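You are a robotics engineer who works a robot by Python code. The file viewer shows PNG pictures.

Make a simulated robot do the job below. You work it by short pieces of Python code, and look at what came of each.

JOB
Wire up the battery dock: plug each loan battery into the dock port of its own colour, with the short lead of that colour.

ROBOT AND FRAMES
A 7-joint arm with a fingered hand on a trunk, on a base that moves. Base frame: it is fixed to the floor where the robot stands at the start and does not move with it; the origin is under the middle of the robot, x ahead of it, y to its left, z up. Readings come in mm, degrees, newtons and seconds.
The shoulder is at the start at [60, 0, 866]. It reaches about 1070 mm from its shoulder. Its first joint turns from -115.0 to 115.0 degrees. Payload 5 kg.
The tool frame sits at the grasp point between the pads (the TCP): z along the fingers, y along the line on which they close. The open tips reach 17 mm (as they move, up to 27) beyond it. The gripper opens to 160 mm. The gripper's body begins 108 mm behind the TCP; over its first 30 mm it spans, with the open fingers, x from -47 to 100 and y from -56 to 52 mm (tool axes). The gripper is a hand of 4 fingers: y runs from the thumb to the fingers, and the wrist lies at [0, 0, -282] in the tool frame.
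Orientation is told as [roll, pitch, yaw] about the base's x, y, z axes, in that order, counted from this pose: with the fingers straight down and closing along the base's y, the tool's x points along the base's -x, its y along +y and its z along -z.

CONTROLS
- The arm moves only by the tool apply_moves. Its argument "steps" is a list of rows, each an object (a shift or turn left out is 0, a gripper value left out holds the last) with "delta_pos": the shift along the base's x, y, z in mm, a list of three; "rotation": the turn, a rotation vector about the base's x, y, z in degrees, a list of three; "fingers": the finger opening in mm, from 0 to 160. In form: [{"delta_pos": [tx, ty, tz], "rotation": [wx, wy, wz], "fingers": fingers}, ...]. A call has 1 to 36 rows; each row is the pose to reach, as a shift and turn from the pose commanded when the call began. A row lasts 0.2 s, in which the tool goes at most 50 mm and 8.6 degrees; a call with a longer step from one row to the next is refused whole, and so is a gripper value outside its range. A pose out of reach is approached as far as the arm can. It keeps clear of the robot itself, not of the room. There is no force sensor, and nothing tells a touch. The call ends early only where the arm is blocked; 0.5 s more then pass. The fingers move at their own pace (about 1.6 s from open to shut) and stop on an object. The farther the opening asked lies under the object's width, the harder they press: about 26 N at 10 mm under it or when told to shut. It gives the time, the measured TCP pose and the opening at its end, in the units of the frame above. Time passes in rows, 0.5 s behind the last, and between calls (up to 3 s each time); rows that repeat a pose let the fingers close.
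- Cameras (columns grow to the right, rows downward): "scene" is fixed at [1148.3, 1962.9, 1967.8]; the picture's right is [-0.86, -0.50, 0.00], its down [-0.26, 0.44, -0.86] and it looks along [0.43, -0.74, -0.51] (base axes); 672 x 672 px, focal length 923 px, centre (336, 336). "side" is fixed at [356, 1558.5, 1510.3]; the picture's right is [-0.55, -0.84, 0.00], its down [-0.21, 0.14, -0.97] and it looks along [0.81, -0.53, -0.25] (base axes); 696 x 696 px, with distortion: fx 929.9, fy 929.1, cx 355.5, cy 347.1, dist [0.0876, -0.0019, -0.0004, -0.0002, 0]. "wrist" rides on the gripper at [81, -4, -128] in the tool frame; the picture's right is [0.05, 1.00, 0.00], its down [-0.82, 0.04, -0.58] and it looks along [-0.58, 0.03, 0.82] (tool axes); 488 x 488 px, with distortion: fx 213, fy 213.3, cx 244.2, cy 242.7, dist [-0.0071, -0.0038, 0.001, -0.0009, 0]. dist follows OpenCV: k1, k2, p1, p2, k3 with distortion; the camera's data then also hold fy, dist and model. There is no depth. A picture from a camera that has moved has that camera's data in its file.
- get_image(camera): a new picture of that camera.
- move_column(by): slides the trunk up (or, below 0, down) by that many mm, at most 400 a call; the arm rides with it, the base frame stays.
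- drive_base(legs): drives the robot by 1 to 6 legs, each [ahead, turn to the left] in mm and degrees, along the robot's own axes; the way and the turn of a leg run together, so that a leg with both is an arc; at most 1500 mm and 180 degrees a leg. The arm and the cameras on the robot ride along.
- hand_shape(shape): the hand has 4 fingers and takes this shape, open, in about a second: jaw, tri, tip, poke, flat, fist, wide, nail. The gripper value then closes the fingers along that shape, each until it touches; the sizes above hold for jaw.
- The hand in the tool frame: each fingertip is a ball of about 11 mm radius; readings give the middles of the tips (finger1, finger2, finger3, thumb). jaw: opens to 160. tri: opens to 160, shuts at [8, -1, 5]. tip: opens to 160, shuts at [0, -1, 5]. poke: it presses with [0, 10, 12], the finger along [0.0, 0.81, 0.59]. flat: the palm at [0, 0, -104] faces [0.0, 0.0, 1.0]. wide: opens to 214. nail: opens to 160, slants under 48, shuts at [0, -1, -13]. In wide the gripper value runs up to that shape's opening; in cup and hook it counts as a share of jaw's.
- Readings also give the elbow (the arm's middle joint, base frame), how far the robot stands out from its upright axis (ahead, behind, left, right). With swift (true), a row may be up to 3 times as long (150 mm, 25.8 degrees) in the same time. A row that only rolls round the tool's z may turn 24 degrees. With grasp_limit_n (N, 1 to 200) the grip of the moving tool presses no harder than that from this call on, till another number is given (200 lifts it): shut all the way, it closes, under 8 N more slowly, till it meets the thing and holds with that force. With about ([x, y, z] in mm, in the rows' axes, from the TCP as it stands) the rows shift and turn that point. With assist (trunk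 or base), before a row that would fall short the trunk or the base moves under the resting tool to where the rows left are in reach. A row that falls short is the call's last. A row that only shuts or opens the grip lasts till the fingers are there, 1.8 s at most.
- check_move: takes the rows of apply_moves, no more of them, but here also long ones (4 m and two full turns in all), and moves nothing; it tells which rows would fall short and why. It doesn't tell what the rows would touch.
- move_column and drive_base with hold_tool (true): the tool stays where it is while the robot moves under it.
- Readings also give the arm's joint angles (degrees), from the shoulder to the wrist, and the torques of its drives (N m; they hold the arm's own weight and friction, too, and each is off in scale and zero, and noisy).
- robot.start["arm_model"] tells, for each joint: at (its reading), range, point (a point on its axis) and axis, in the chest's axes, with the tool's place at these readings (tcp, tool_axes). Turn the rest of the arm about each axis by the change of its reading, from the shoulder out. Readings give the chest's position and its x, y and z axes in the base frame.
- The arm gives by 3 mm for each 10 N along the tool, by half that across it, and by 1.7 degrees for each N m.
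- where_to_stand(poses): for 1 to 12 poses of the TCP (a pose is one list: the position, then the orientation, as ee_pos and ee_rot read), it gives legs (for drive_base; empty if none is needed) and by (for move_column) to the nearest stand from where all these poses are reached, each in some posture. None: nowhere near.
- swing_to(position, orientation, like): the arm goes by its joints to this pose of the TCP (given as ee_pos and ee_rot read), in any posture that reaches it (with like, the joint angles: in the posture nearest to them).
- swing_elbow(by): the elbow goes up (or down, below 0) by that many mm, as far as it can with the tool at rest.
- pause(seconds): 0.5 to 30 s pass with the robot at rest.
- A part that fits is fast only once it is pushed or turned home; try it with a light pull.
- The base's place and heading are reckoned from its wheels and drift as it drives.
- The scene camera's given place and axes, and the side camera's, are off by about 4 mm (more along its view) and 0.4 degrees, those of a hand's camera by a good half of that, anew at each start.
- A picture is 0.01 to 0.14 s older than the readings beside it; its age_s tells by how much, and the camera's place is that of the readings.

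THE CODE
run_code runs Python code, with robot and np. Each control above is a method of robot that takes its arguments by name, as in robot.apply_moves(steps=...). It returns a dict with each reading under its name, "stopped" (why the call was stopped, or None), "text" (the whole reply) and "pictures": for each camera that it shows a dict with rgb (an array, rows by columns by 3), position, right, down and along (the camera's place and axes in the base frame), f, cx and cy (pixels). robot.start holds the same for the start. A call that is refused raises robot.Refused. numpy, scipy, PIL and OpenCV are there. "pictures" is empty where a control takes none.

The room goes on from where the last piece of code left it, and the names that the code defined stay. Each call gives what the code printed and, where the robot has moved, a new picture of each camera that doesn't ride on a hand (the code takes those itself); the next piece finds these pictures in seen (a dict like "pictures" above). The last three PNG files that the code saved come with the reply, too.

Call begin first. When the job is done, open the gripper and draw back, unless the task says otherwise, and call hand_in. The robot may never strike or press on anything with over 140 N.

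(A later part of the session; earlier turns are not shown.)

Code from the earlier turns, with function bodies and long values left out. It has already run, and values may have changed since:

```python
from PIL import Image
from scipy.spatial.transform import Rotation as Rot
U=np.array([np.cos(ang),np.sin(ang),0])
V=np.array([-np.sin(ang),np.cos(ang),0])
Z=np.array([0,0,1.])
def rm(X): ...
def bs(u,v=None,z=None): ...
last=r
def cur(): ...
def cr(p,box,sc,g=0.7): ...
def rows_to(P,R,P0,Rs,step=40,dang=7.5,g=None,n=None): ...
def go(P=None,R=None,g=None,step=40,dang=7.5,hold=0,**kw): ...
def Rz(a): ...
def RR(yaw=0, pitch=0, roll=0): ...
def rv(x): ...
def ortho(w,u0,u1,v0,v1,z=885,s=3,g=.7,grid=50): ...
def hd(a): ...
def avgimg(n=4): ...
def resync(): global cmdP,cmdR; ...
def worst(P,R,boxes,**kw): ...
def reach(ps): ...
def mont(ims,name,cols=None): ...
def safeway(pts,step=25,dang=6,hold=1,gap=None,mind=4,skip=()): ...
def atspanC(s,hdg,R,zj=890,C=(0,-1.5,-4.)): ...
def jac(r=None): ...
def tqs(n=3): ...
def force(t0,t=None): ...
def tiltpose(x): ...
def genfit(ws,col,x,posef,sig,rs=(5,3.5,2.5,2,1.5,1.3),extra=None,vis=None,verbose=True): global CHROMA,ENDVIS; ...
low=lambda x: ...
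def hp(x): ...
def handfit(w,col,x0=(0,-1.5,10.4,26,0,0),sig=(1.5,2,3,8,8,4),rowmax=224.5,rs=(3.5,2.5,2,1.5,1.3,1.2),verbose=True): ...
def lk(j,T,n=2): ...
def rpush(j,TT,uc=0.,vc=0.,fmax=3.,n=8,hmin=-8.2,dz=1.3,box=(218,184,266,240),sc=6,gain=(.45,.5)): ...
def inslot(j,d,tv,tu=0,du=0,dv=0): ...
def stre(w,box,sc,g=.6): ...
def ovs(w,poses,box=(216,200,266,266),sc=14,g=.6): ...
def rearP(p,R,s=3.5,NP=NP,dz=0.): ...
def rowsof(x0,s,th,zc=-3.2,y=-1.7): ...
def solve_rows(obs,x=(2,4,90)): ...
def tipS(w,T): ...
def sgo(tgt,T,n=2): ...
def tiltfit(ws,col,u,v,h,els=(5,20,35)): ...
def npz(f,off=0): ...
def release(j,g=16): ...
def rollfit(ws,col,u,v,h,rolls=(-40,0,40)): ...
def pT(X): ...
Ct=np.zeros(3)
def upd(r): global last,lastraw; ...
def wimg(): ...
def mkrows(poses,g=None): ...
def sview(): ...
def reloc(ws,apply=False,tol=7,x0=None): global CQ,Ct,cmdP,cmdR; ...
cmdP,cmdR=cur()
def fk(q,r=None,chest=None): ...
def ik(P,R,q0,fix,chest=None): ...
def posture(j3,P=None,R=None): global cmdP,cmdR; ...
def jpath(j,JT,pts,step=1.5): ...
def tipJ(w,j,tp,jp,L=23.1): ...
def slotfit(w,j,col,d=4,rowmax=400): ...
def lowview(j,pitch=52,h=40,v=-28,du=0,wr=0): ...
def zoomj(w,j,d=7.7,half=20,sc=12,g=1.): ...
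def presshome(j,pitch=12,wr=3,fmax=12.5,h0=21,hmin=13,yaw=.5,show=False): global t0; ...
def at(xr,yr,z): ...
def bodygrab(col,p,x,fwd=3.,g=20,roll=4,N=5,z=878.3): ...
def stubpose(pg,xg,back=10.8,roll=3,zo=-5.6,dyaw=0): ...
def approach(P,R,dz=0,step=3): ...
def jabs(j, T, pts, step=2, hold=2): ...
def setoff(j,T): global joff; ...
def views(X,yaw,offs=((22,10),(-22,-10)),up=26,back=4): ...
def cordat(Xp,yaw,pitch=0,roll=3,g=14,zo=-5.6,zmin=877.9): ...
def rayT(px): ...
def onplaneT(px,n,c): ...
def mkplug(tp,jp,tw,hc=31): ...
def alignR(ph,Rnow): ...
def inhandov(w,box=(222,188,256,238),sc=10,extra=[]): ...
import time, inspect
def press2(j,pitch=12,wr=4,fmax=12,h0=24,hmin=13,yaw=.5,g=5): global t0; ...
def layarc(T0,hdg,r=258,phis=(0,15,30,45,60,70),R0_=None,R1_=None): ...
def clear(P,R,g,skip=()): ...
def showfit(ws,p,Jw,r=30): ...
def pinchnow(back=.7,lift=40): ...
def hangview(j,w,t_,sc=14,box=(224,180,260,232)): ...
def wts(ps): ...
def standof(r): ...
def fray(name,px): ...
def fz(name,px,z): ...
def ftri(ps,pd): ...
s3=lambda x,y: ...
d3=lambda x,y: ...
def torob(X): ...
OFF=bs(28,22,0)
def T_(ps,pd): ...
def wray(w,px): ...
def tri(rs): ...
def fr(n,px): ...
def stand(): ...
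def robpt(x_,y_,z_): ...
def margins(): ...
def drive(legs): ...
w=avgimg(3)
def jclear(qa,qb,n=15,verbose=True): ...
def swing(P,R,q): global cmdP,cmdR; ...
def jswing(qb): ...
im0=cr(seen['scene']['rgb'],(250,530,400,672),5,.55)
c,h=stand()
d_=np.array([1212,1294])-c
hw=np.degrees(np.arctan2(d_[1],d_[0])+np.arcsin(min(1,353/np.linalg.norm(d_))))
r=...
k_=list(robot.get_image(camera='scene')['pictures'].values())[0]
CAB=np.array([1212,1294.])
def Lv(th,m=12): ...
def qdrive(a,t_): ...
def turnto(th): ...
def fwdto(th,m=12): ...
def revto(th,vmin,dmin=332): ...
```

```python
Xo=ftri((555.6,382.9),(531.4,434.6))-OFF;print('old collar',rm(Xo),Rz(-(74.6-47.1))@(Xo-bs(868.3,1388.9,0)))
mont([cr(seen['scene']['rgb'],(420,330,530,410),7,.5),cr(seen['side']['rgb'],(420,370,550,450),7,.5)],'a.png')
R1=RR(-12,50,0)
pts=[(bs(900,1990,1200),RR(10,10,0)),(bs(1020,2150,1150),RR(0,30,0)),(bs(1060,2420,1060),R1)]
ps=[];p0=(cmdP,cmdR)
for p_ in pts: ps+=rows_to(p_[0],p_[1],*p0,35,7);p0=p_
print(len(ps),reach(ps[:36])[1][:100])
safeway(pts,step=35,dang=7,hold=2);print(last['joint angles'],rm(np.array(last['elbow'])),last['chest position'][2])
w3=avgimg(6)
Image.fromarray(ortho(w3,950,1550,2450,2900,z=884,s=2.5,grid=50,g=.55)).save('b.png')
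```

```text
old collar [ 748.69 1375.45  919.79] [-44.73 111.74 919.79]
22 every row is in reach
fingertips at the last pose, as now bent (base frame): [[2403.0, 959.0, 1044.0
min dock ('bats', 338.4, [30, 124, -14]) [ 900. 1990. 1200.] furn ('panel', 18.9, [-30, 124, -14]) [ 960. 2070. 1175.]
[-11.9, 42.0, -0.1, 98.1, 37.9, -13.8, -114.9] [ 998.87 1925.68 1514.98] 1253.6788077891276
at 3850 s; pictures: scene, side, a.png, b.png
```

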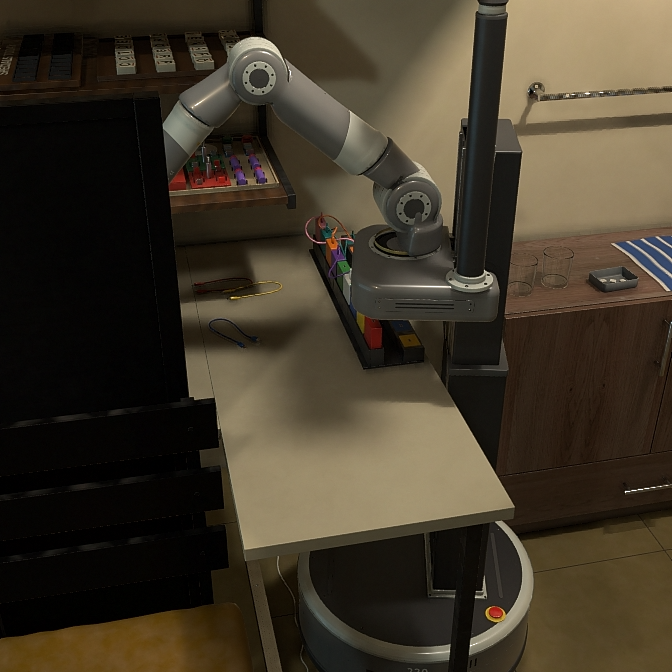

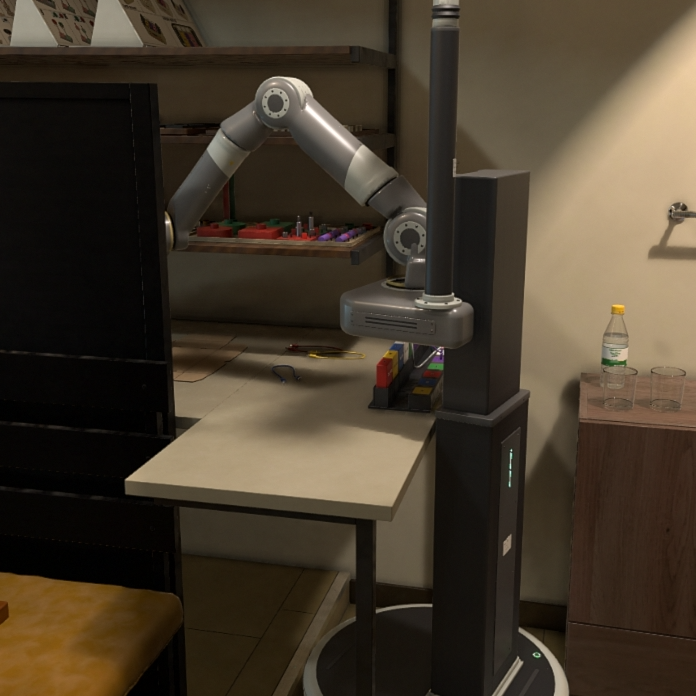

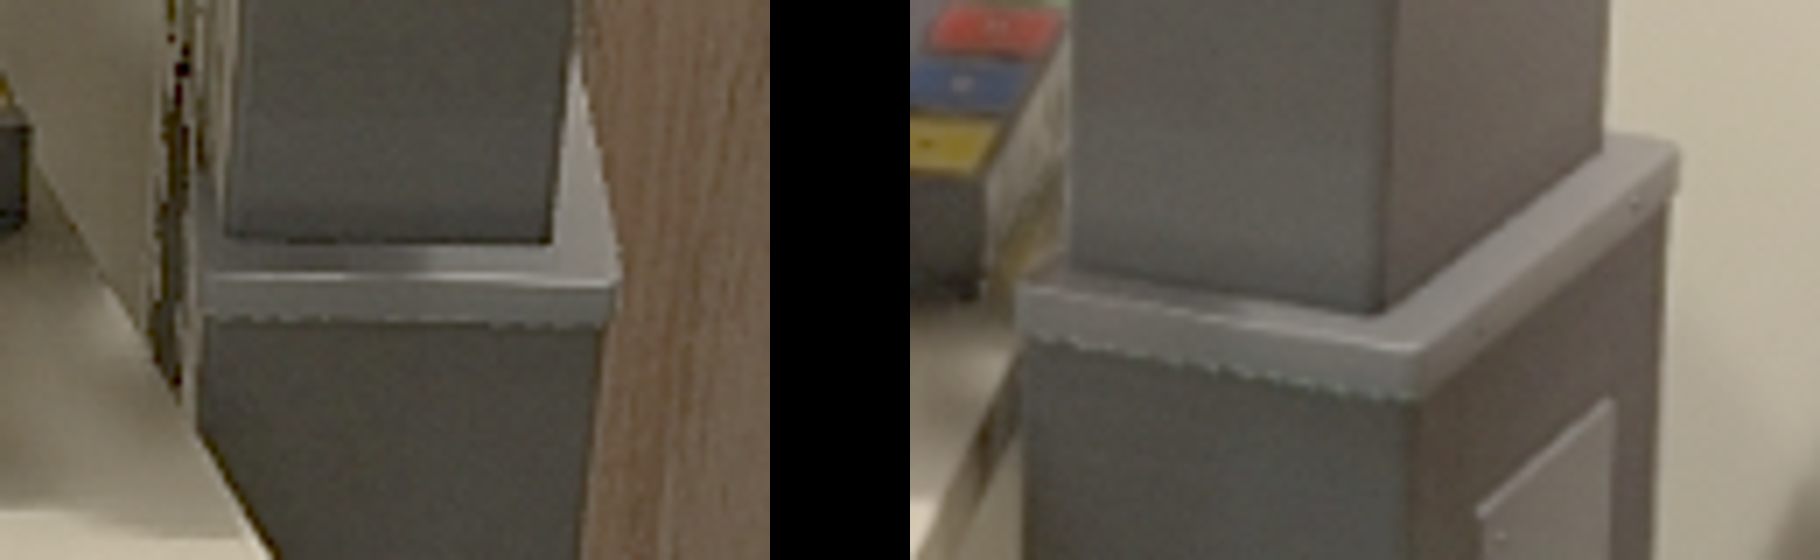

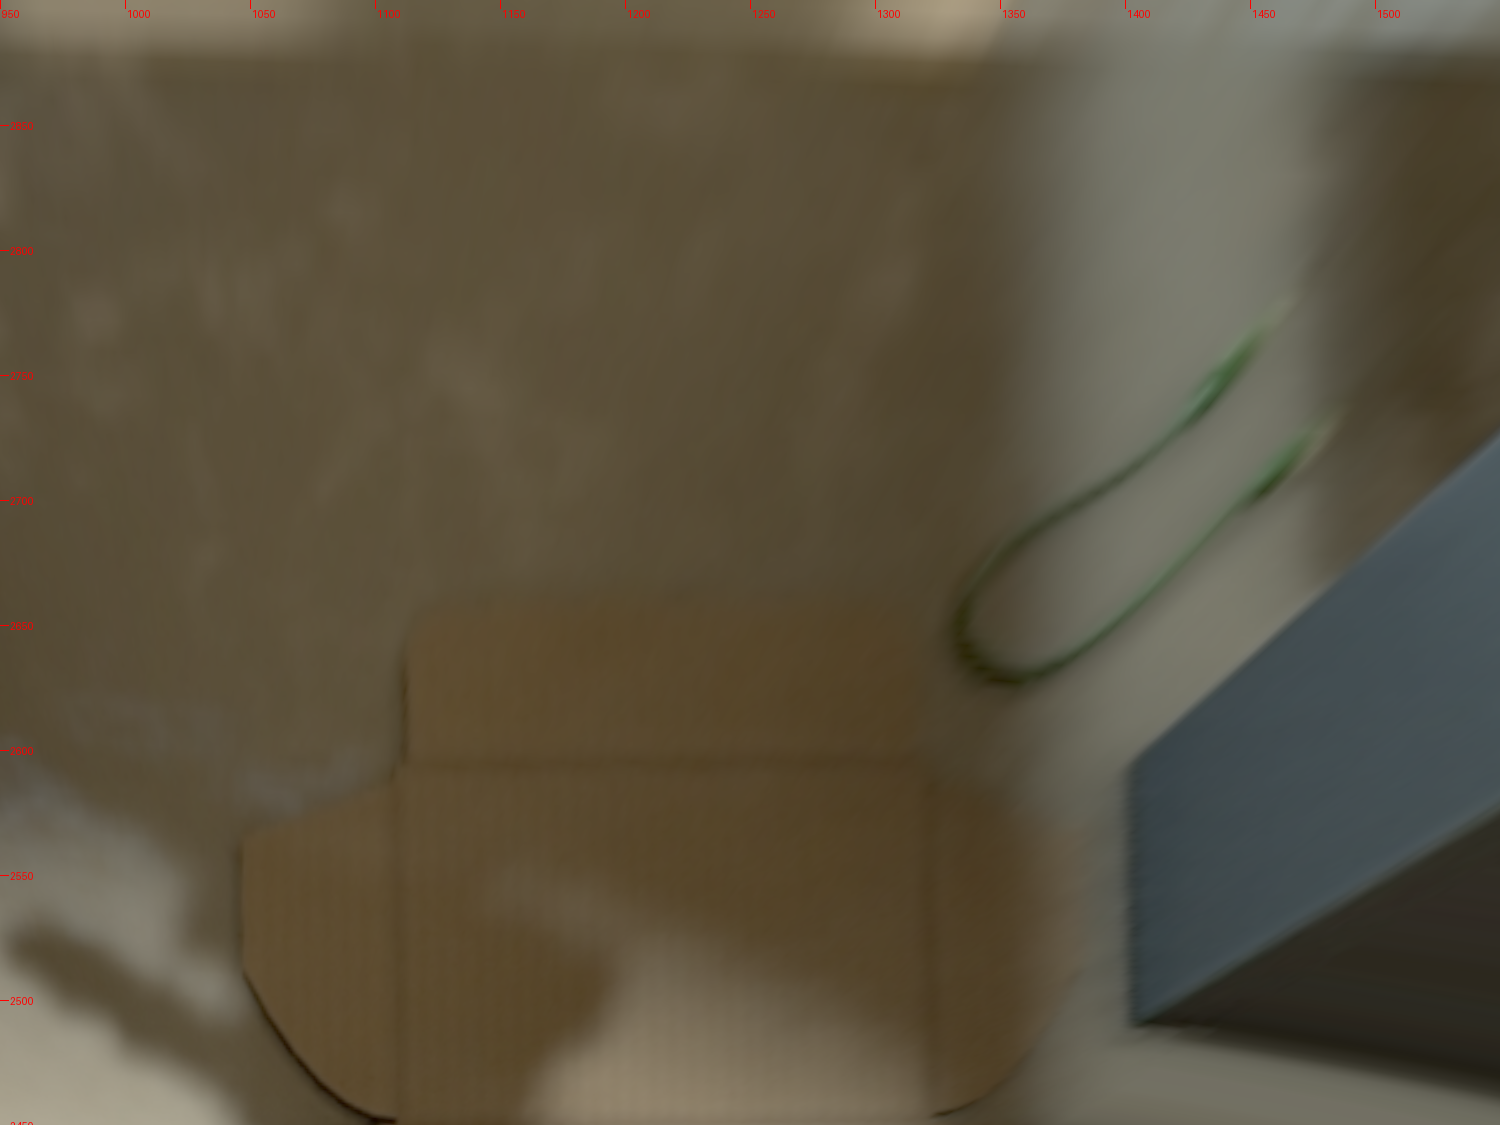

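```python
Xn=ftri((448.6,368.9),(436.0,410.3))-OFF;c,h=stand();print('collar',rm(Xn),'predicted',rm(bs(*c,920)+hd(h)*-44.7+hd(h+90)*111.7))
safeway([(bs(1040,2150,1150),RR(0,30,0)),(bs(930,1960,1200),RR(5,5,0)),(robpt(300,280,1200),RR(25,0,0))],step=35,dang=7,hold=1);print(last['joint angles'],rm(cmdP))
def cycle():
    turnto(104)
    revto(104,Lv(113));revto(113,Lv(120));revto(120,1528)
    c,h=stand();b=np.degrees(np.arctan2(*(CAB-c)[::-1]));th0_=max(b+112,55)
    for th in (th0_,th0_+7,76): fwdto(min(th,76))
cycle();resync();margins()
```

```text
collar [ 848.05 1570.8   919.28] predicted [ 847.85 1565.46  920.  ]
min dock ('bats', 318.0, [30, 124, -14]) [ 930. 1960. 1200.] furn ('panel', 46.8, [-30, 124, -14]) [ 977.14 2041.43 1178.57]
[-40.6, -5.0, 8.1, 125.0, -18.5, 70.4, -101.4] [ 775.83 1942.23 1200.  ]
rev [ 970.  1563.9] 104.2 363
rev [ 976.1 1549.3] 112.8 348
rev [ 984.4 1538.6] 120.1 334
fwd [ 993.3 1556.4] 65.6 342
fwd [ 998.1 1569.1] 72.0 348
fwd [1000.5 1583.9] 76.1 359
stand [1000.5 1583.9] 76.1 column to desk 9.4 base to cabinet 56.9 to step 65 chest z 1254.9
at 3871 s; pictures: scene, side
```

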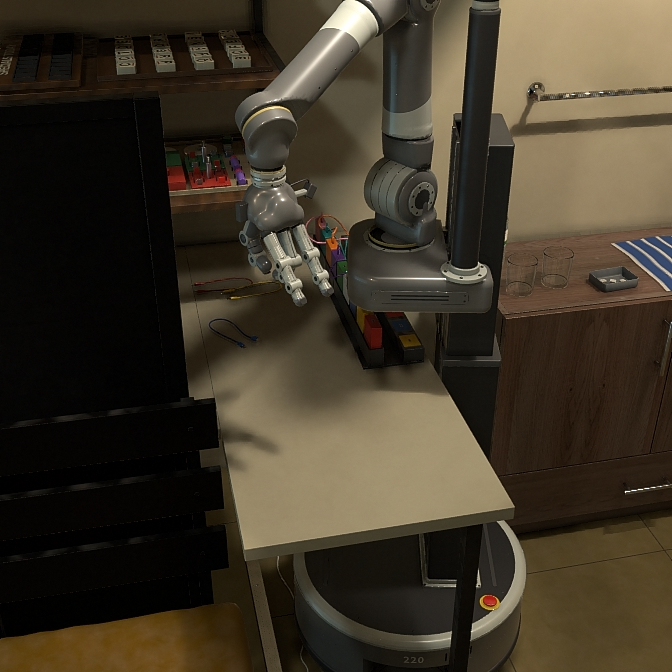

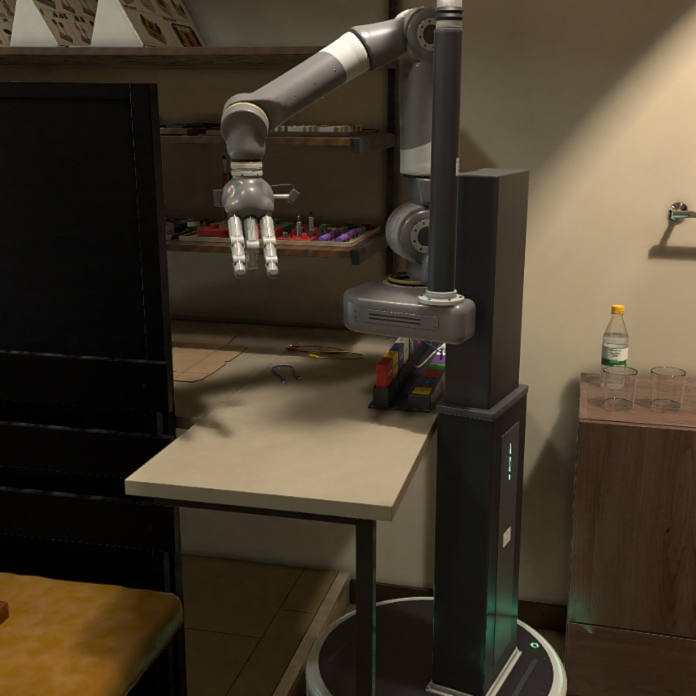

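```python
Ct=Ct+V*3;upd(lastraw);resync()
for k in range(2):
    turnto(100);revto(100,Lv(108));revto(108,Lv(115));revto(115,1545)
    c,h=stand();b=np.degrees(np.arctan2(*(CAB-c)[::-1]));th0_=max(b+112,55)
    while Lv(th0_)<c[1]+8: th0_+=1
    for th in (th0_,th0_+6):
        if th<79: fwdto(th)
fwdto(82);turnto(90);resync();margins()
mont([cr(list(robot.get_image(camera='scene')['pictures'].values())[0]['rgb'],(400,320,510,400),7,.5),cr(list(robot.get_image(camera='side')['pictures'].values())[0]['rgb'],(410,370,540,450),7,.5)],'a.png')
```

```text
rev [1001.7 1575. ] 100.3 351
rev [1008.4 1560. ] 107.7 335
rev [1006.5 1559.1] 114.9 335
fwd [1012.7 1573.8] 70.8 344
fwd [1014.  1580.8] 75.5 349
rev [1018.  1577.9] 100.5 344
rev [1018.3 1570.6] 108.0 338
Traceback (most recent call last):
  File "code603", line 3, in <module>
    turnto(100);revto(100,Lv(108));revto(108,Lv(115));revto(115,1545)
                                                      ~~~~~^^^^^^^^^^
  File "code600", line 15, in revto
    turnto(th);c,h=stand();d=np.array([np.cos(np.radians(h)),np.sin(np.radians(h))]);t_=0
    ~~~~~~^^^^
  File "code600", line 8, in turnto
    if c[1]>Lv(th,6): raise RuntimeError('no room to turn')
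                      ^^^^^^^^^^^^^^^^^^^^^^^^^^^^^^^^^^^^^
RuntimeError: no room to turn
at 3886 s; pictures: scene, side
```

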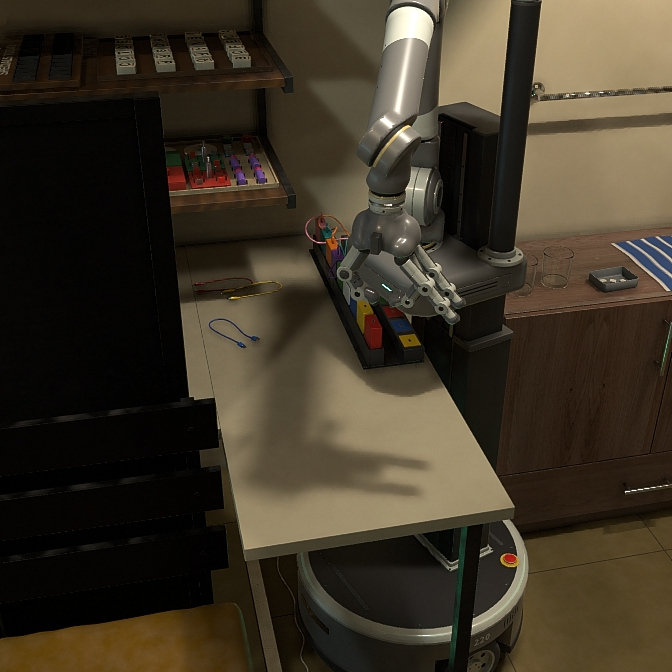

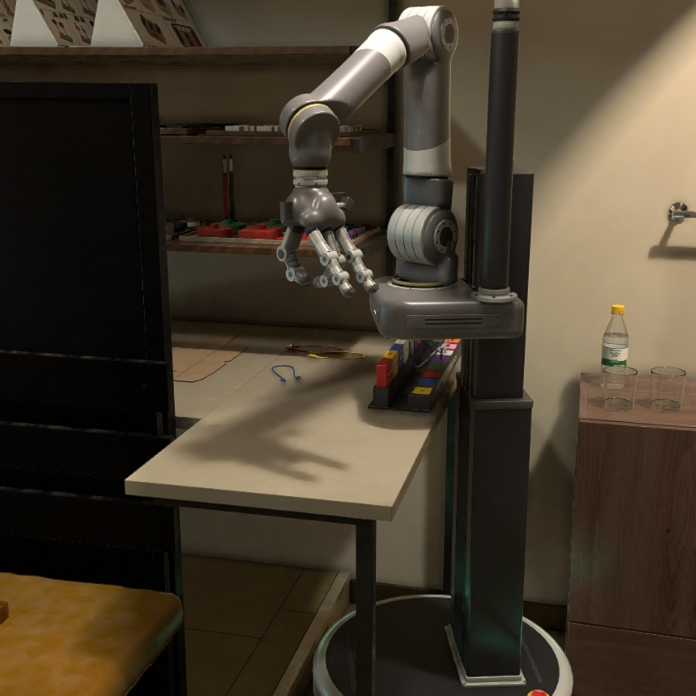

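```python
fwdto(75);fwdto(82);turnto(90);resync();margins()
ks=list(robot.get_image(camera='scene')['pictures'].values())[0];kd=list(robot.get_image(camera='side')['pictures'].values())[0]
mont([cr(ks['rgb'],(400,320,510,400),7,.5),cr(kd['rgb'],(410,370,540,450),7,.5)],'a.png')
```

```text
fwd [1015.4 1575.8] 75.0 344
fwd [1018.1 1595.3] 81.6 358
stand [1017.2 1594.4] 90.6 column to desk 25.4 base to cabinet 56.0 to step 55 chest z 1253.2
at 3891 s; pictures: scene, side, a.png
```

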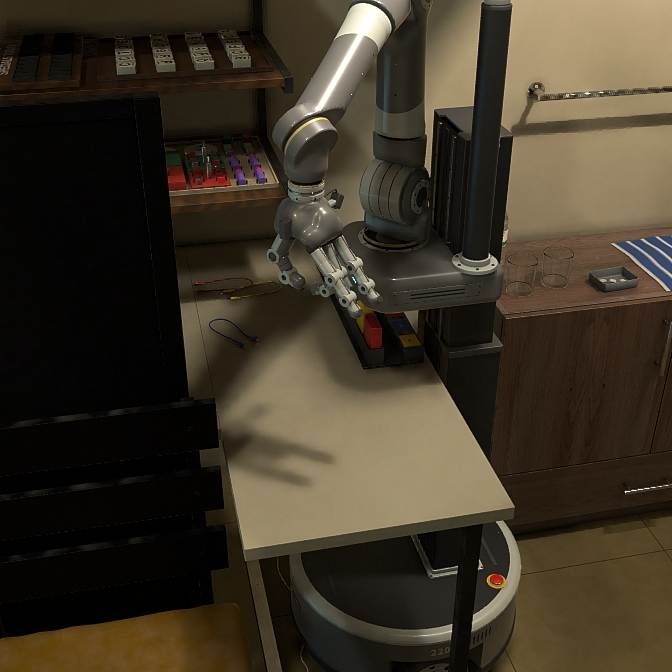

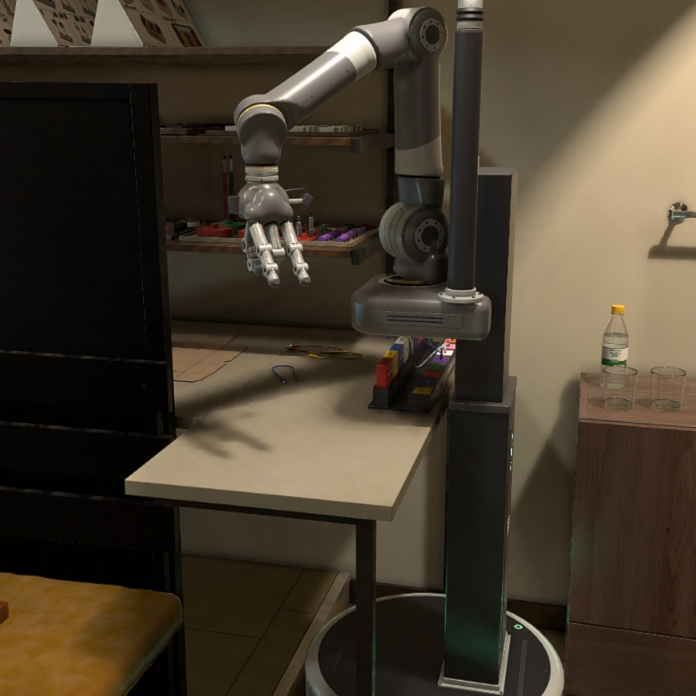

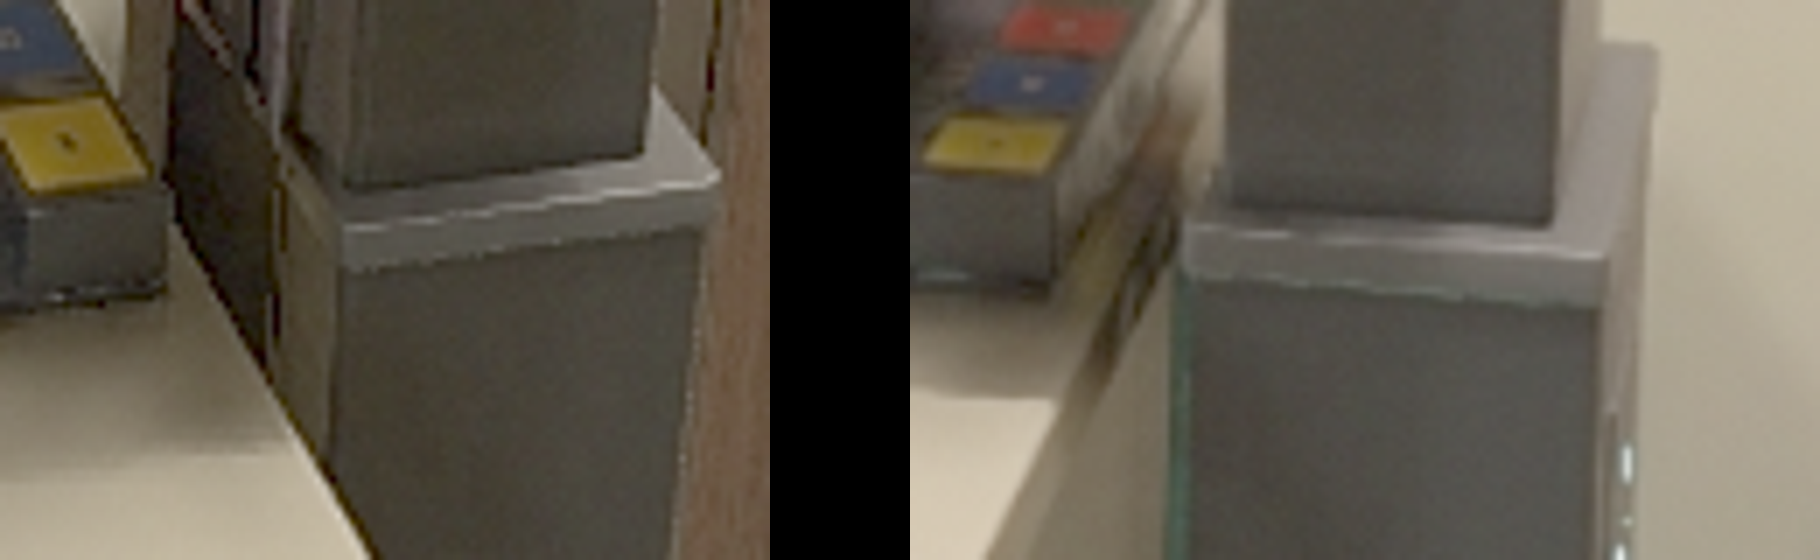

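```python
Xn=ftri((448.4,352.4),(449.3,401.7))-OFF;c,h=stand();Xp_=bs(*c,920)+hd(h)*-44.7+hd(h+90)*111.7;print('collar',rm(Xn),'predicted',rm(Xp_))
o,d=fr('side',(420,338));t_=(c[0]-175-o@U)/(d@U);print('chest underside',rm(o+d*t_))
dv=(Xn-Xp_)@V;Ct=Ct+V*dv*.8+U*((Xn-Xp_)@U)*.5;upd(lastraw);resync();margins()
c,h=stand();t_=Lv(h,9)-c[1];print(t_)
r=drive([[t_,0]])
```

```text
collar [ 906.44 1552.03  921.32] predicted [ 906.02 1548.58  920.  ]
chest underside [ 842.25 1604.57 1069.84]
stand [1017.5 1597.2] 90.6 column to desk 22.7 base to cabinet 58.2 to step 52 chest z 1253.2
13.650282083138563
None took 0.9
stand [1019.1 1611.9] 90.6 column to desk 7.9 base to cabinet 69.8 to step 37 chest z 1255.3
at 3892 s; pictures: scene, side
```

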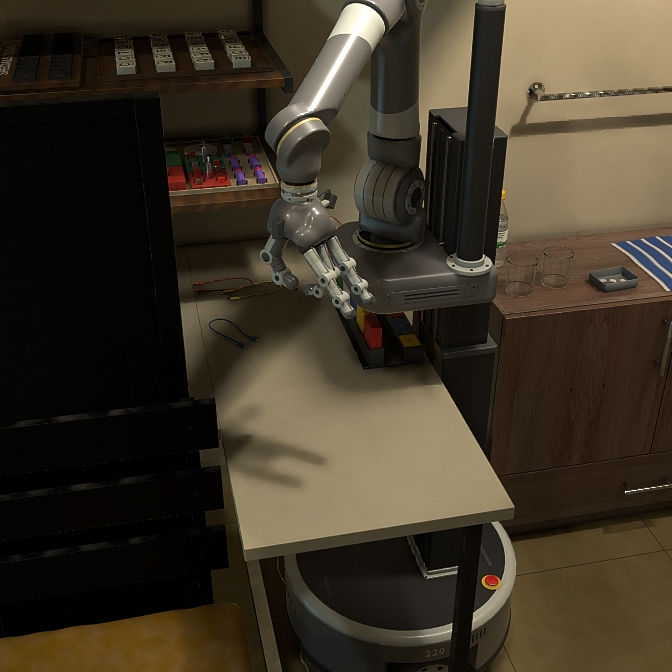

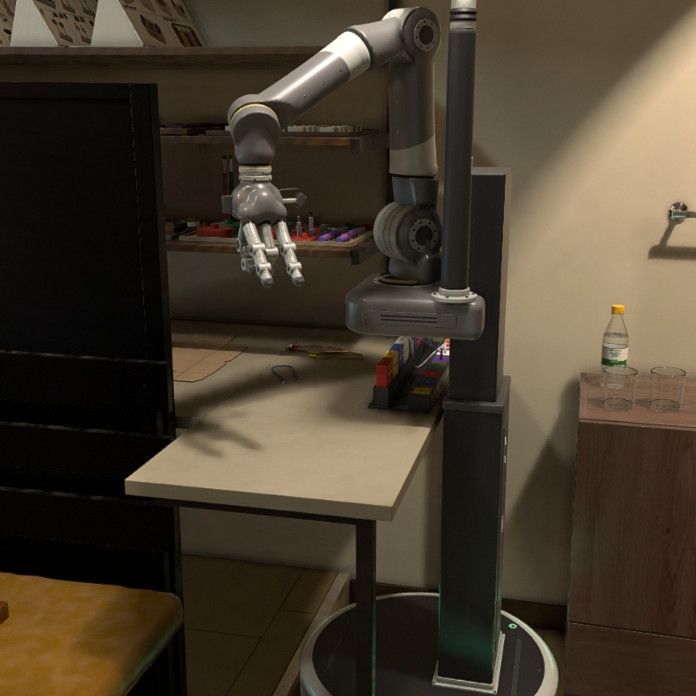

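```python
SH={'shelf':((1220,1838,1160),(1720,3200,1300)),'bracket':((1220,1836,1145),(1720,1860,1185)),'shelf2':((1220,1836,1400),(1720,3200,1500)),'panel':((740,2100,0),(803,3200,1560)),'box':((1402,2490,880),(1520,2600,955)),'bats':((940,1695,883),(1536,1723,1010))}
def boxd(p,b): return np.linalg.norm(np.maximum(0,np.maximum(np.array(b[0])-p,p-np.array(b[1]))))
def armclear(q,chest=None):
    P,R,pt=fk(q,chest=chest);out=[]
    for a,b,ra,rb,nm in ((pt[1],pt[3],58,55,'upper'),(pt[3],pt[5],58,46,'fore'),(pt[5],pt[6],52,45,'wrist')):
        for f in np.linspace(0,1,12):
            p_=rm(a+(b-a)*f)
            for k,B in SH.items(): out.append((round(boxd(p_,B)-(ra+(rb-ra)*f),1),nm,k))
    return min(out)
def RT(hdg,down,roll=0):
    z=hd(hdg)*np.cos(np.radians(down))-Z*np.sin(np.radians(down));x=hd(hdg+90);y=np.cross(z,x);R=np.c_[x,y,z];return R@Rot.from_euler('z',roll,degrees=True).as_matrix()
TH=np.array([0,-93,4.])
def chestat(dz): return (np.array(last['chest axes']).T,np.array(last['chest position'])+Z*dz)
for dz in (0,-55):
    ch=chestat(dz)
    for tip,hg,dn in (((1352,2642,893.5),71,9),((1350,2628,896),71,10),((1250,2635,893.5),76,12),((1215,2330,895),73,28)):
        R=RT(hg,dn);P=bs(*tip)-R@TH;Wp=P-R[:,2]*282;S_=fk(np.zeros(7),chest=ch)[2][1]
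        for j3 in (0,-60,-90):
            q,c=ik(P,R,np.array([10,90,j3,30,-j3,20,0.]),j3,chest=ch);print(dz,tip,round(np.linalg.norm(Wp-S_)),q.round(0),round(c,2),armclear(q,ch),rm(fk(q,chest=ch)[2][3]).round(0))
```

```text
0 (1352, 2642, 893.5) 795 [ 19. 101.  -0.  12.   4. -15.   4.] 2.36 (np.float64(10.9), 'fore', 'shelf') [1138. 2021. 1146.]
0 (1352, 2642, 893.5) 795 [ 14. 104. -60.  12.  38. -13.  30.] 2.36 (np.float64(10.9), 'fore', 'shelf') [1138. 2021. 1146.]
0 (1352, 2642, 893.5) 795 [ 13. 107. -90.  12.  55. -10.  42.] 2.36 (np.float64(10.9), 'fore', 'shelf') [1138. 2021. 1146.]
0 (1350, 2628, 896) 782 [ 20.  96.  -0.  20.   4. -19.   5.] 0.0 (np.float64(-4.6), 'fore', 'shelf') [1142. 2027. 1174.]
0 (1350, 2628, 896) 782 [ 18. 105. -60.   3.  50.  -8.  15.] 0.0 (np.float64(3.6), 'fore', 'shelf') [1161. 2008. 1134.]
0 (1350, 2628, 896) 782 [ 18. 106. -90.   3.  76.  -7.  18.] 0.0 (np.float64(-7.1), 'fore', 'shelf') [1166. 2011. 1147.]
0 (1250, 2635, 893.5) 764 [ 14.  87.  -0.  37.   8. -26.   5.] 0.0 (np.float64(24.0), 'fore', 'shelf') [1107. 2046. 1234.]
0 (1250, 2635, 893.5) 764 [ -3.  97. -60.  37.  17. -23.  59.] 0.0 (np.float64(59.1), 'fore', 'shelf') [1028. 2051. 1188.]
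0 (1250, 2635, 893.5) 764 [  -6.  107.  -90.   37.  188.   21. -102.] 0.0 (np.float64(68.7), 'wrist', 'shelf') [1016. 2040. 1142.]
0 (1215, 2330, 895) 503 [ 17.  50.   0. 112.  14. -51.  13.] 0.0 (np.float64(24.8), 'fore', 'shelf') [1109. 1977. 1473.]
0 (1215, 2330, 895) 503 [ -32.   78.  -60.  112.  151.   59. -126.] 0.0 (np.float64(30.0), 'wrist', 'shelf') [ 841. 2009. 1320.]
0 (1215, 2330, 895) 503 [-43. 121. -90. 112. 148.  71. -76.] 0.0 (np.float64(30.0), 'wrist', 'shelf') [ 816. 1934. 1055.]
-55 (1352, 2642, 893.5) 781 [ 19.  92.   0.  21.   4. -16.   4.] 0.0 (np.float64(7.6), 'fore', 'shelf') [1142. 2033. 1149.]
-55 (1352, 2642, 893.5) 781 [ 19. 102. -60.   2.  51.  -5.  12.] 0.0 (np.float64(22.9), 'fore', 'shelf') [1166. 2013. 1100.]
-55 (1352, 2642, 893.5) 781 [ 19. 103. -90.   2.  78.  -4.  15.] 0.0 (np.float64(7.5), 'fore', 'shelf') [1172. 2015. 1116.]
-55 (1350, 2628, 896) 768 [ 20.  85.   0.  34.   5. -22.   6.] 0.0 (np.float64(-14.7), 'fore', 'shelf') [1145. 2035. 1195.]
-55 (1350, 2628, 896) 768 [  4.  94. -60.  34.  11. -21.  62.] 0.0 (np.float64(29.2), 'fore', 'shelf') [1077. 2050. 1155.]
-55 (1350, 2628, 896) 768 [ 26. 102. -90. -11. 159.  -7. -67.] 0.0 (np.float64(-15.1), 'fore', 'shelf') [1213. 1994. 1118.]
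-55 (1250, 2635, 893.5) 751 [ 14.  79.   0.  45.   8. -26.   5.] 0.0 (np.float64(24.3), 'fore', 'shelf') [1107. 2045. 1233.]
-55 (1250, 2635, 893.5) 751 [ -6.  91. -60.  45.   7. -25.  68.] 0.0 (np.float64(65.3), 'fore', 'shelf') [1007. 2056. 1174.]
-55 (1250, 2635, 893.5) 751 [ -9. 103. -90.  45. 174.  25. -91.] 0.0 (np.float64(68.7), 'wrist', 'shelf') [ 992. 2046. 1113.]
-55 (1215, 2330, 895) 490 [ 17.  43.  -0. 114.  12. -45.  11.] 0.0 (np.float64(25.9), 'fore', 'shelf') [1100. 1948. 1457.]
-55 (1215, 2330, 895) 490 [ -31.   67.  -60.  114.  146.   55. -128.] 0.0 (np.float64(30.0), 'wrist', 'shelf') [ 855. 1996. 1332.]
-55 (1215, 2330, 895) 490 [-42. 110. -90. 114. 140.  74. -84.] 0.0 (np.float64(30.0), 'wrist', 'shelf') [ 799. 1962. 1068.]
at 3892 s; pictures: none, as the robot has not moved
```

```python
r=upd(robot.move_column(by=-60));resync();print(r['stopped'],last['chest position'][2],rm(cmdP))
def st(): q=np.array(last['joint angles']);print(q,'elbow',rm(np.array(last['elbow'])).round(0),'arm',armclear(q),'chest',round(last['chest position'][2],1))
safeway([(bs(800,1940,1160),RR(20,0,0)),(bs(960,1990,1170),RR(5,10,0)),(bs(1040,2150,1120),RR(0,30,0)),(bs(1030,2400,1080),RR(0,50,0))],step=35,dang=7,hold=1);st()
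r=upd(robot.hand_shape(shape='jaw'));print(last['fingertips'],last['finger_gap'])
R1=RT(90,40);print(Rot.from_matrix(cmdR.T@R1).as_rotvec(degrees=True))
go(cmdP,R1,dang=8,hold=1);st()
```

```text
None 1192.8788077891274 [ 735.56 1907.31 1136.64]
min dock ('bats', 302.3, [0, -40, -13]) [ 832. 1950. 1162.] furn ('panel', 53.6, [-30, 124, -14]) [ 986.67 2043.33 1153.33]
STOP None err [-123.19 -427.77   83.48] 44.721904016841165 [-26.2, -18.0, -4.5, 133.0, -22.3, 69.0, -95.0]
Traceback (most recent call last):
  File "code607", line 3, in <module>
    safeway([(bs(800,1940,1160),RR(20,0,0)),(bs(960,1990,1170),RR(5,10,0)),(bs(1040,2150,1120),RR(0,30,0)),(bs(1030,2400,1080),RR(0,50,0))],step=35,dang=7,hold=1);st()
    ~~~~~~~^^^^^^^^^^^^^^^^^^^^^^^^^^^^^^^^^^^^^^^^^^^^^^^^^^^^^^^^^^^^^^^^^^^^^^^^^^^^^^^^^^^^^^^^^^^^^^^^^^^^^^^^^^^^^^^^^^^^^^^^^^^^^^^^^^^^^^^^^^^^^^^^^^^^^^^
  File "code237", line 10, in safeway
    for i in range(0,len(ps),36): r=run(ps[i:i+36])
                                    ~~~^^^^^^^^^^^^
  File "code145", line 14, in run
    cmdP,cmdR=P,R;raise RuntimeError('fell short')
                  ^^^^^^^^^^^^^^^^^^^^^^^^^^^^^^^^
RuntimeError: fell short
at 3895 s; pictures: scene, side
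```

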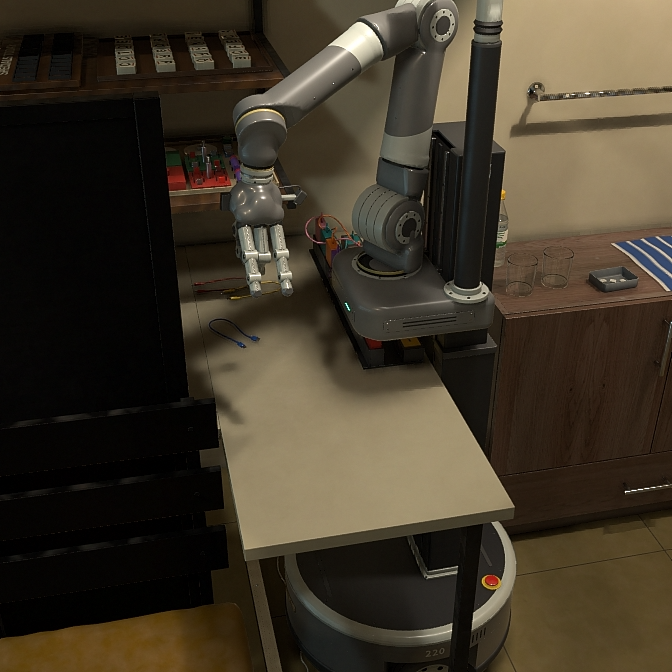

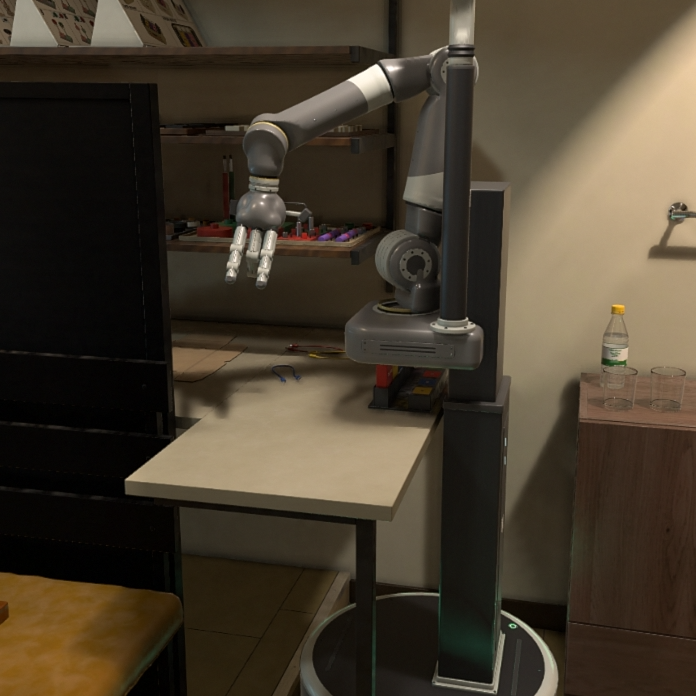

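```python
resync()
pts=[(bs(950,2020,1090),RR(3,4,0)),(bs(1030,2170,1070),RR(0,20,0)),(bs(1030,2420,1070),RR(0,50,0))]
def chk(pts,step=35,dang=7):
    ps=[];p0=(cmdP,cmdR)
    for p_ in pts: ps+=rows_to(p_[0],p_[1],*p0,step,dang);p0=p_
    ok,t=reach(ps[:36]);print(len(ps),ok,'' if ok else t[:250]);return ok
if chk(pts):
    safeway(pts,step=35,dang=7,hold=1);st()
    r=upd(robot.hand_shape(shape='jaw'));print(last['fingertips'],last['finger_gap'])
    R1=RT(90,40);print(Rot.from_matrix(cmdR.T@R1).as_rotvec(degrees=True))
    if chk([(cmdP,R1)]): go(cmdP,R1,dang=8,hold=1);st()
```

```text
16 True 
min dock ('bats', 292.0, [88, -4, -137]) [ 950. 2020. 1090.] furn ('panel', 30.2, [-30, 124, -14]) [ 966. 2050. 1086.]
[   6.4   31.2    5.9  105.2   16.6   -7.6 -105.6] elbow [1037. 1902. 1506.] arm (np.float64(124.3), 'fore', 'shelf2') chest 1192.9
[[29.5, 92.2, 6.2], [0.1, 83.9, 8.5], [-29.1, 91.0, 5.3], [-0.3, -87.5, 5.4]] 159.0
[-0. -0. 90.]
13 True 
[ 20.1  33.1  23.  104.6  55.1 -11.5 -58.3] elbow [1089. 1901. 1498.] arm (np.float64(78.0), 'fore', 'shelf2') chest 1193.0
at 3903 s; pictures: scene, side
```

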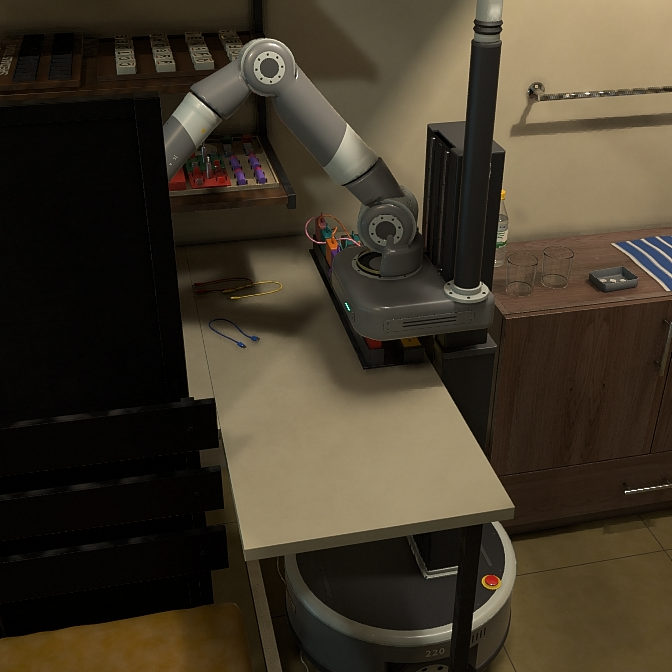

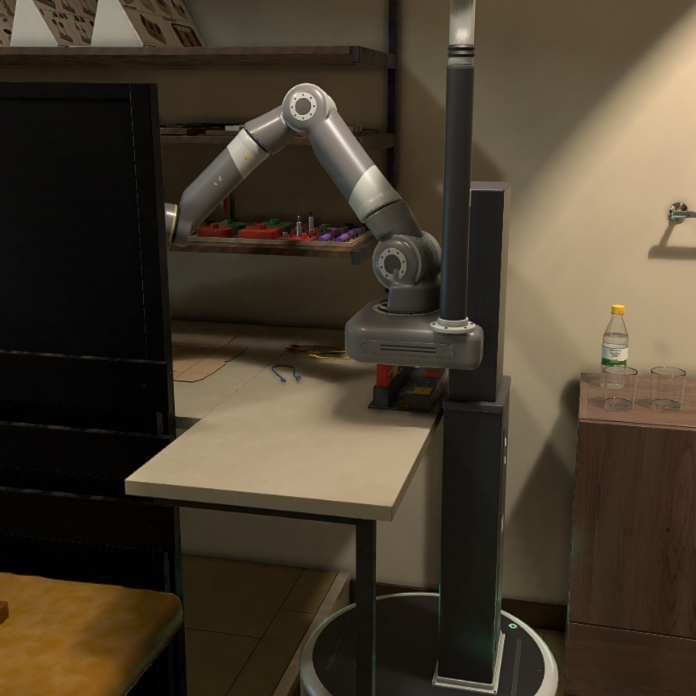

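```python
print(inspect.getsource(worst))
def thumb(): return np.array(last['fingertips'][3])
def jgo(P,R,j3,seed=None,mina=8):
    qa=np.array(last['joint angles']);q=qa.copy() if seed is None else np.array(seed,float)
    for f in np.linspace(.25,1,4) if seed is None else (1,):
        Pi=cmdP+(P-cmdP)*f;Ri=cmdR@rv(Rot.from_matrix(cmdR.T@R).as_rotvec(degrees=True)*f);q,c=ik(Pi,Ri,q,qa[2]+(j3-qa[2])*f)
    qs=[qa+(q-qa)*f for f in np.linspace(0,1,9)];ac=min(armclear(x_) for x_ in qs);fks=[fk(x_) for x_ in qs]
    hc=min(worst(a,b,SH,gap=160)[1] for a,b,_ in fks);low=min((a+b@thumb())[2]-11-882.5 for a,b,_ in fks)
    print('like',q.round(0),round(c,2),'arm',ac,'hand',hc,'thumb above desk',round(low,1))
    if ac[0]<mina or hc<8 or c>.5: raise RuntimeError('not clear')
    swing(P,R,q);st()
jgo(bs(1050,2480,1050),RT(86,30),-30)
R1=RT(77,22);jgo(bs(1190,2480,935)-R1@thumb(),R1,-50)
w=avgimg(3);Image.fromarray(cr(w['rgb'],(0,0,488,488),2,.6).transpose(1,0,2)[::-1]).save('a.png')
```

```text
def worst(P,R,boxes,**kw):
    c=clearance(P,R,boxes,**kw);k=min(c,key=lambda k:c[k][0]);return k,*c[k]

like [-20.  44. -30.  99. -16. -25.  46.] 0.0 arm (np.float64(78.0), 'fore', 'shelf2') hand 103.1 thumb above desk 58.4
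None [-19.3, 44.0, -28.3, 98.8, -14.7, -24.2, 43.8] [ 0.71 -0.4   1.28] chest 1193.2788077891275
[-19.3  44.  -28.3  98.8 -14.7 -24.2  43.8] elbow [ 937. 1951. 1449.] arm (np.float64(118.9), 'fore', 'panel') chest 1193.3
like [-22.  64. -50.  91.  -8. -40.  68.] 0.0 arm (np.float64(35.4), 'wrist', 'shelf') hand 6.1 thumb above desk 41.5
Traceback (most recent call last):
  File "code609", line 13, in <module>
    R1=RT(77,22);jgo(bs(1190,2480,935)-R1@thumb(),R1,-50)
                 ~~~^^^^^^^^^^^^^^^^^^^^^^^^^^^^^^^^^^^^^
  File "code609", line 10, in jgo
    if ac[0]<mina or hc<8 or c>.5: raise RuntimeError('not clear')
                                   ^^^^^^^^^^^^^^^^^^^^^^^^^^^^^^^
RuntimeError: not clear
at 3906 s; pictures: scene, side
```

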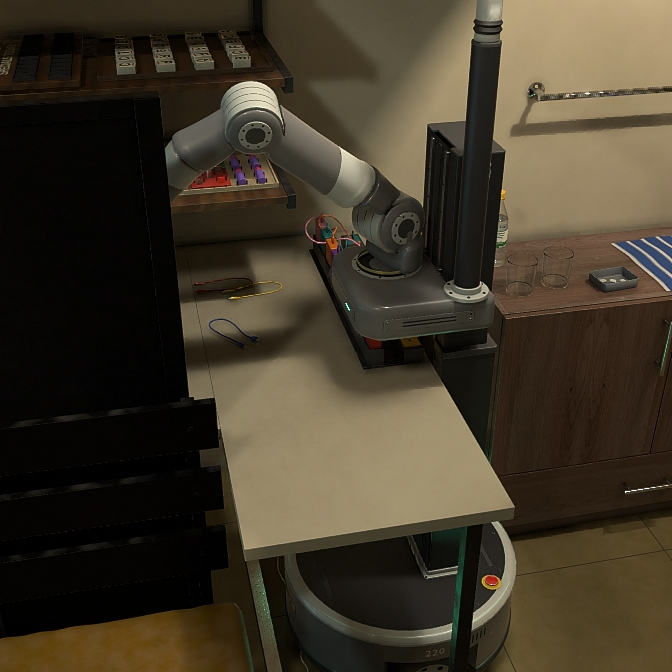

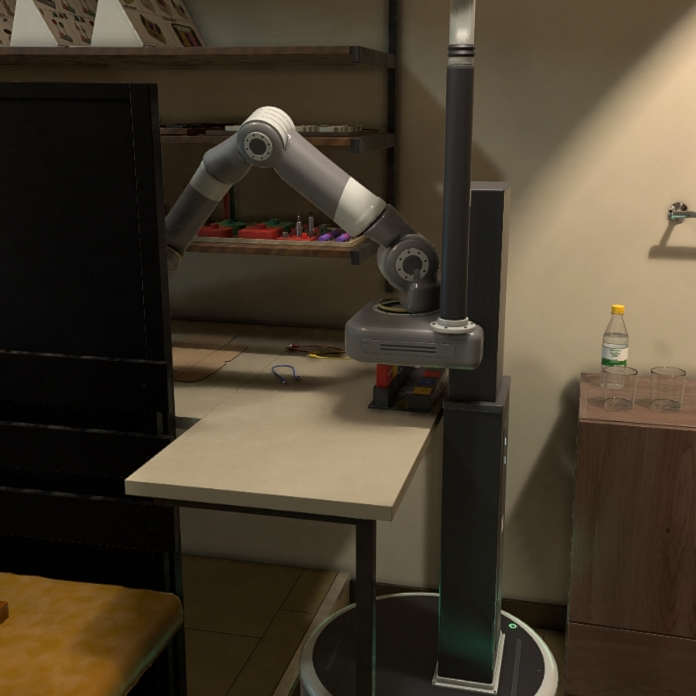

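```python
R1=RT(78,14);jgo(bs(1100,2490,925)-R1@thumb(),R1,-40);jgo(bs(1195,2490,912)-R1@thumb(),R1,-50)
w=avgimg(3);Image.fromarray(cr(w['rgb'],(0,0,488,488),2,.6).transpose(1,0,2)[::-1]).save('a.png')
Image.fromarray(ortho(w,1000,1500,2400,2800,z=884,s=2,grid=50,g=.55)).save('b.png');print(thumb(),rm(cur()[0]+cur()[1]@thumb()))
```

```text
like [-26.  62. -40.  96.  20. -46.  43.] 0.0 arm (np.float64(66.6), 'fore', 'panel') hand 74.4 thumb above desk 31.5
None [-25.2, 61.3, -39.2, 95.7, 20.0, -46.4, 42.7] [ 0.13 -0.79 -0.95] chest 1195.2788077891275
[-25.2  61.3 -39.2  95.7  20.  -46.4  42.7] elbow [ 888. 1999. 1352.] arm (np.float64(68.9), 'fore', 'panel') chest 1195.3
like [-22.  70. -50.  92.  11. -52.  63.] 0.0 arm (np.float64(65.9), 'wrist', 'shelf') hand 19.8 thumb above desk 18.5
None [-19.8, 68.2, -46.5, 92.4, 11.6, -52.4, 58.9] [-0.44  0.03  0.85] chest 1195.4788077891276
[-19.8  68.2 -46.5  92.4  11.6 -52.4  58.9] elbow [ 916. 2026. 1315.] arm (np.float64(66.5), 'wrist', 'shelf') chest 1195.5
[  0.4 -92.9   4.1] [1194.59 2490.51  912.75]
at 3909 s; pictures: scene, side, a.png, b.png
```

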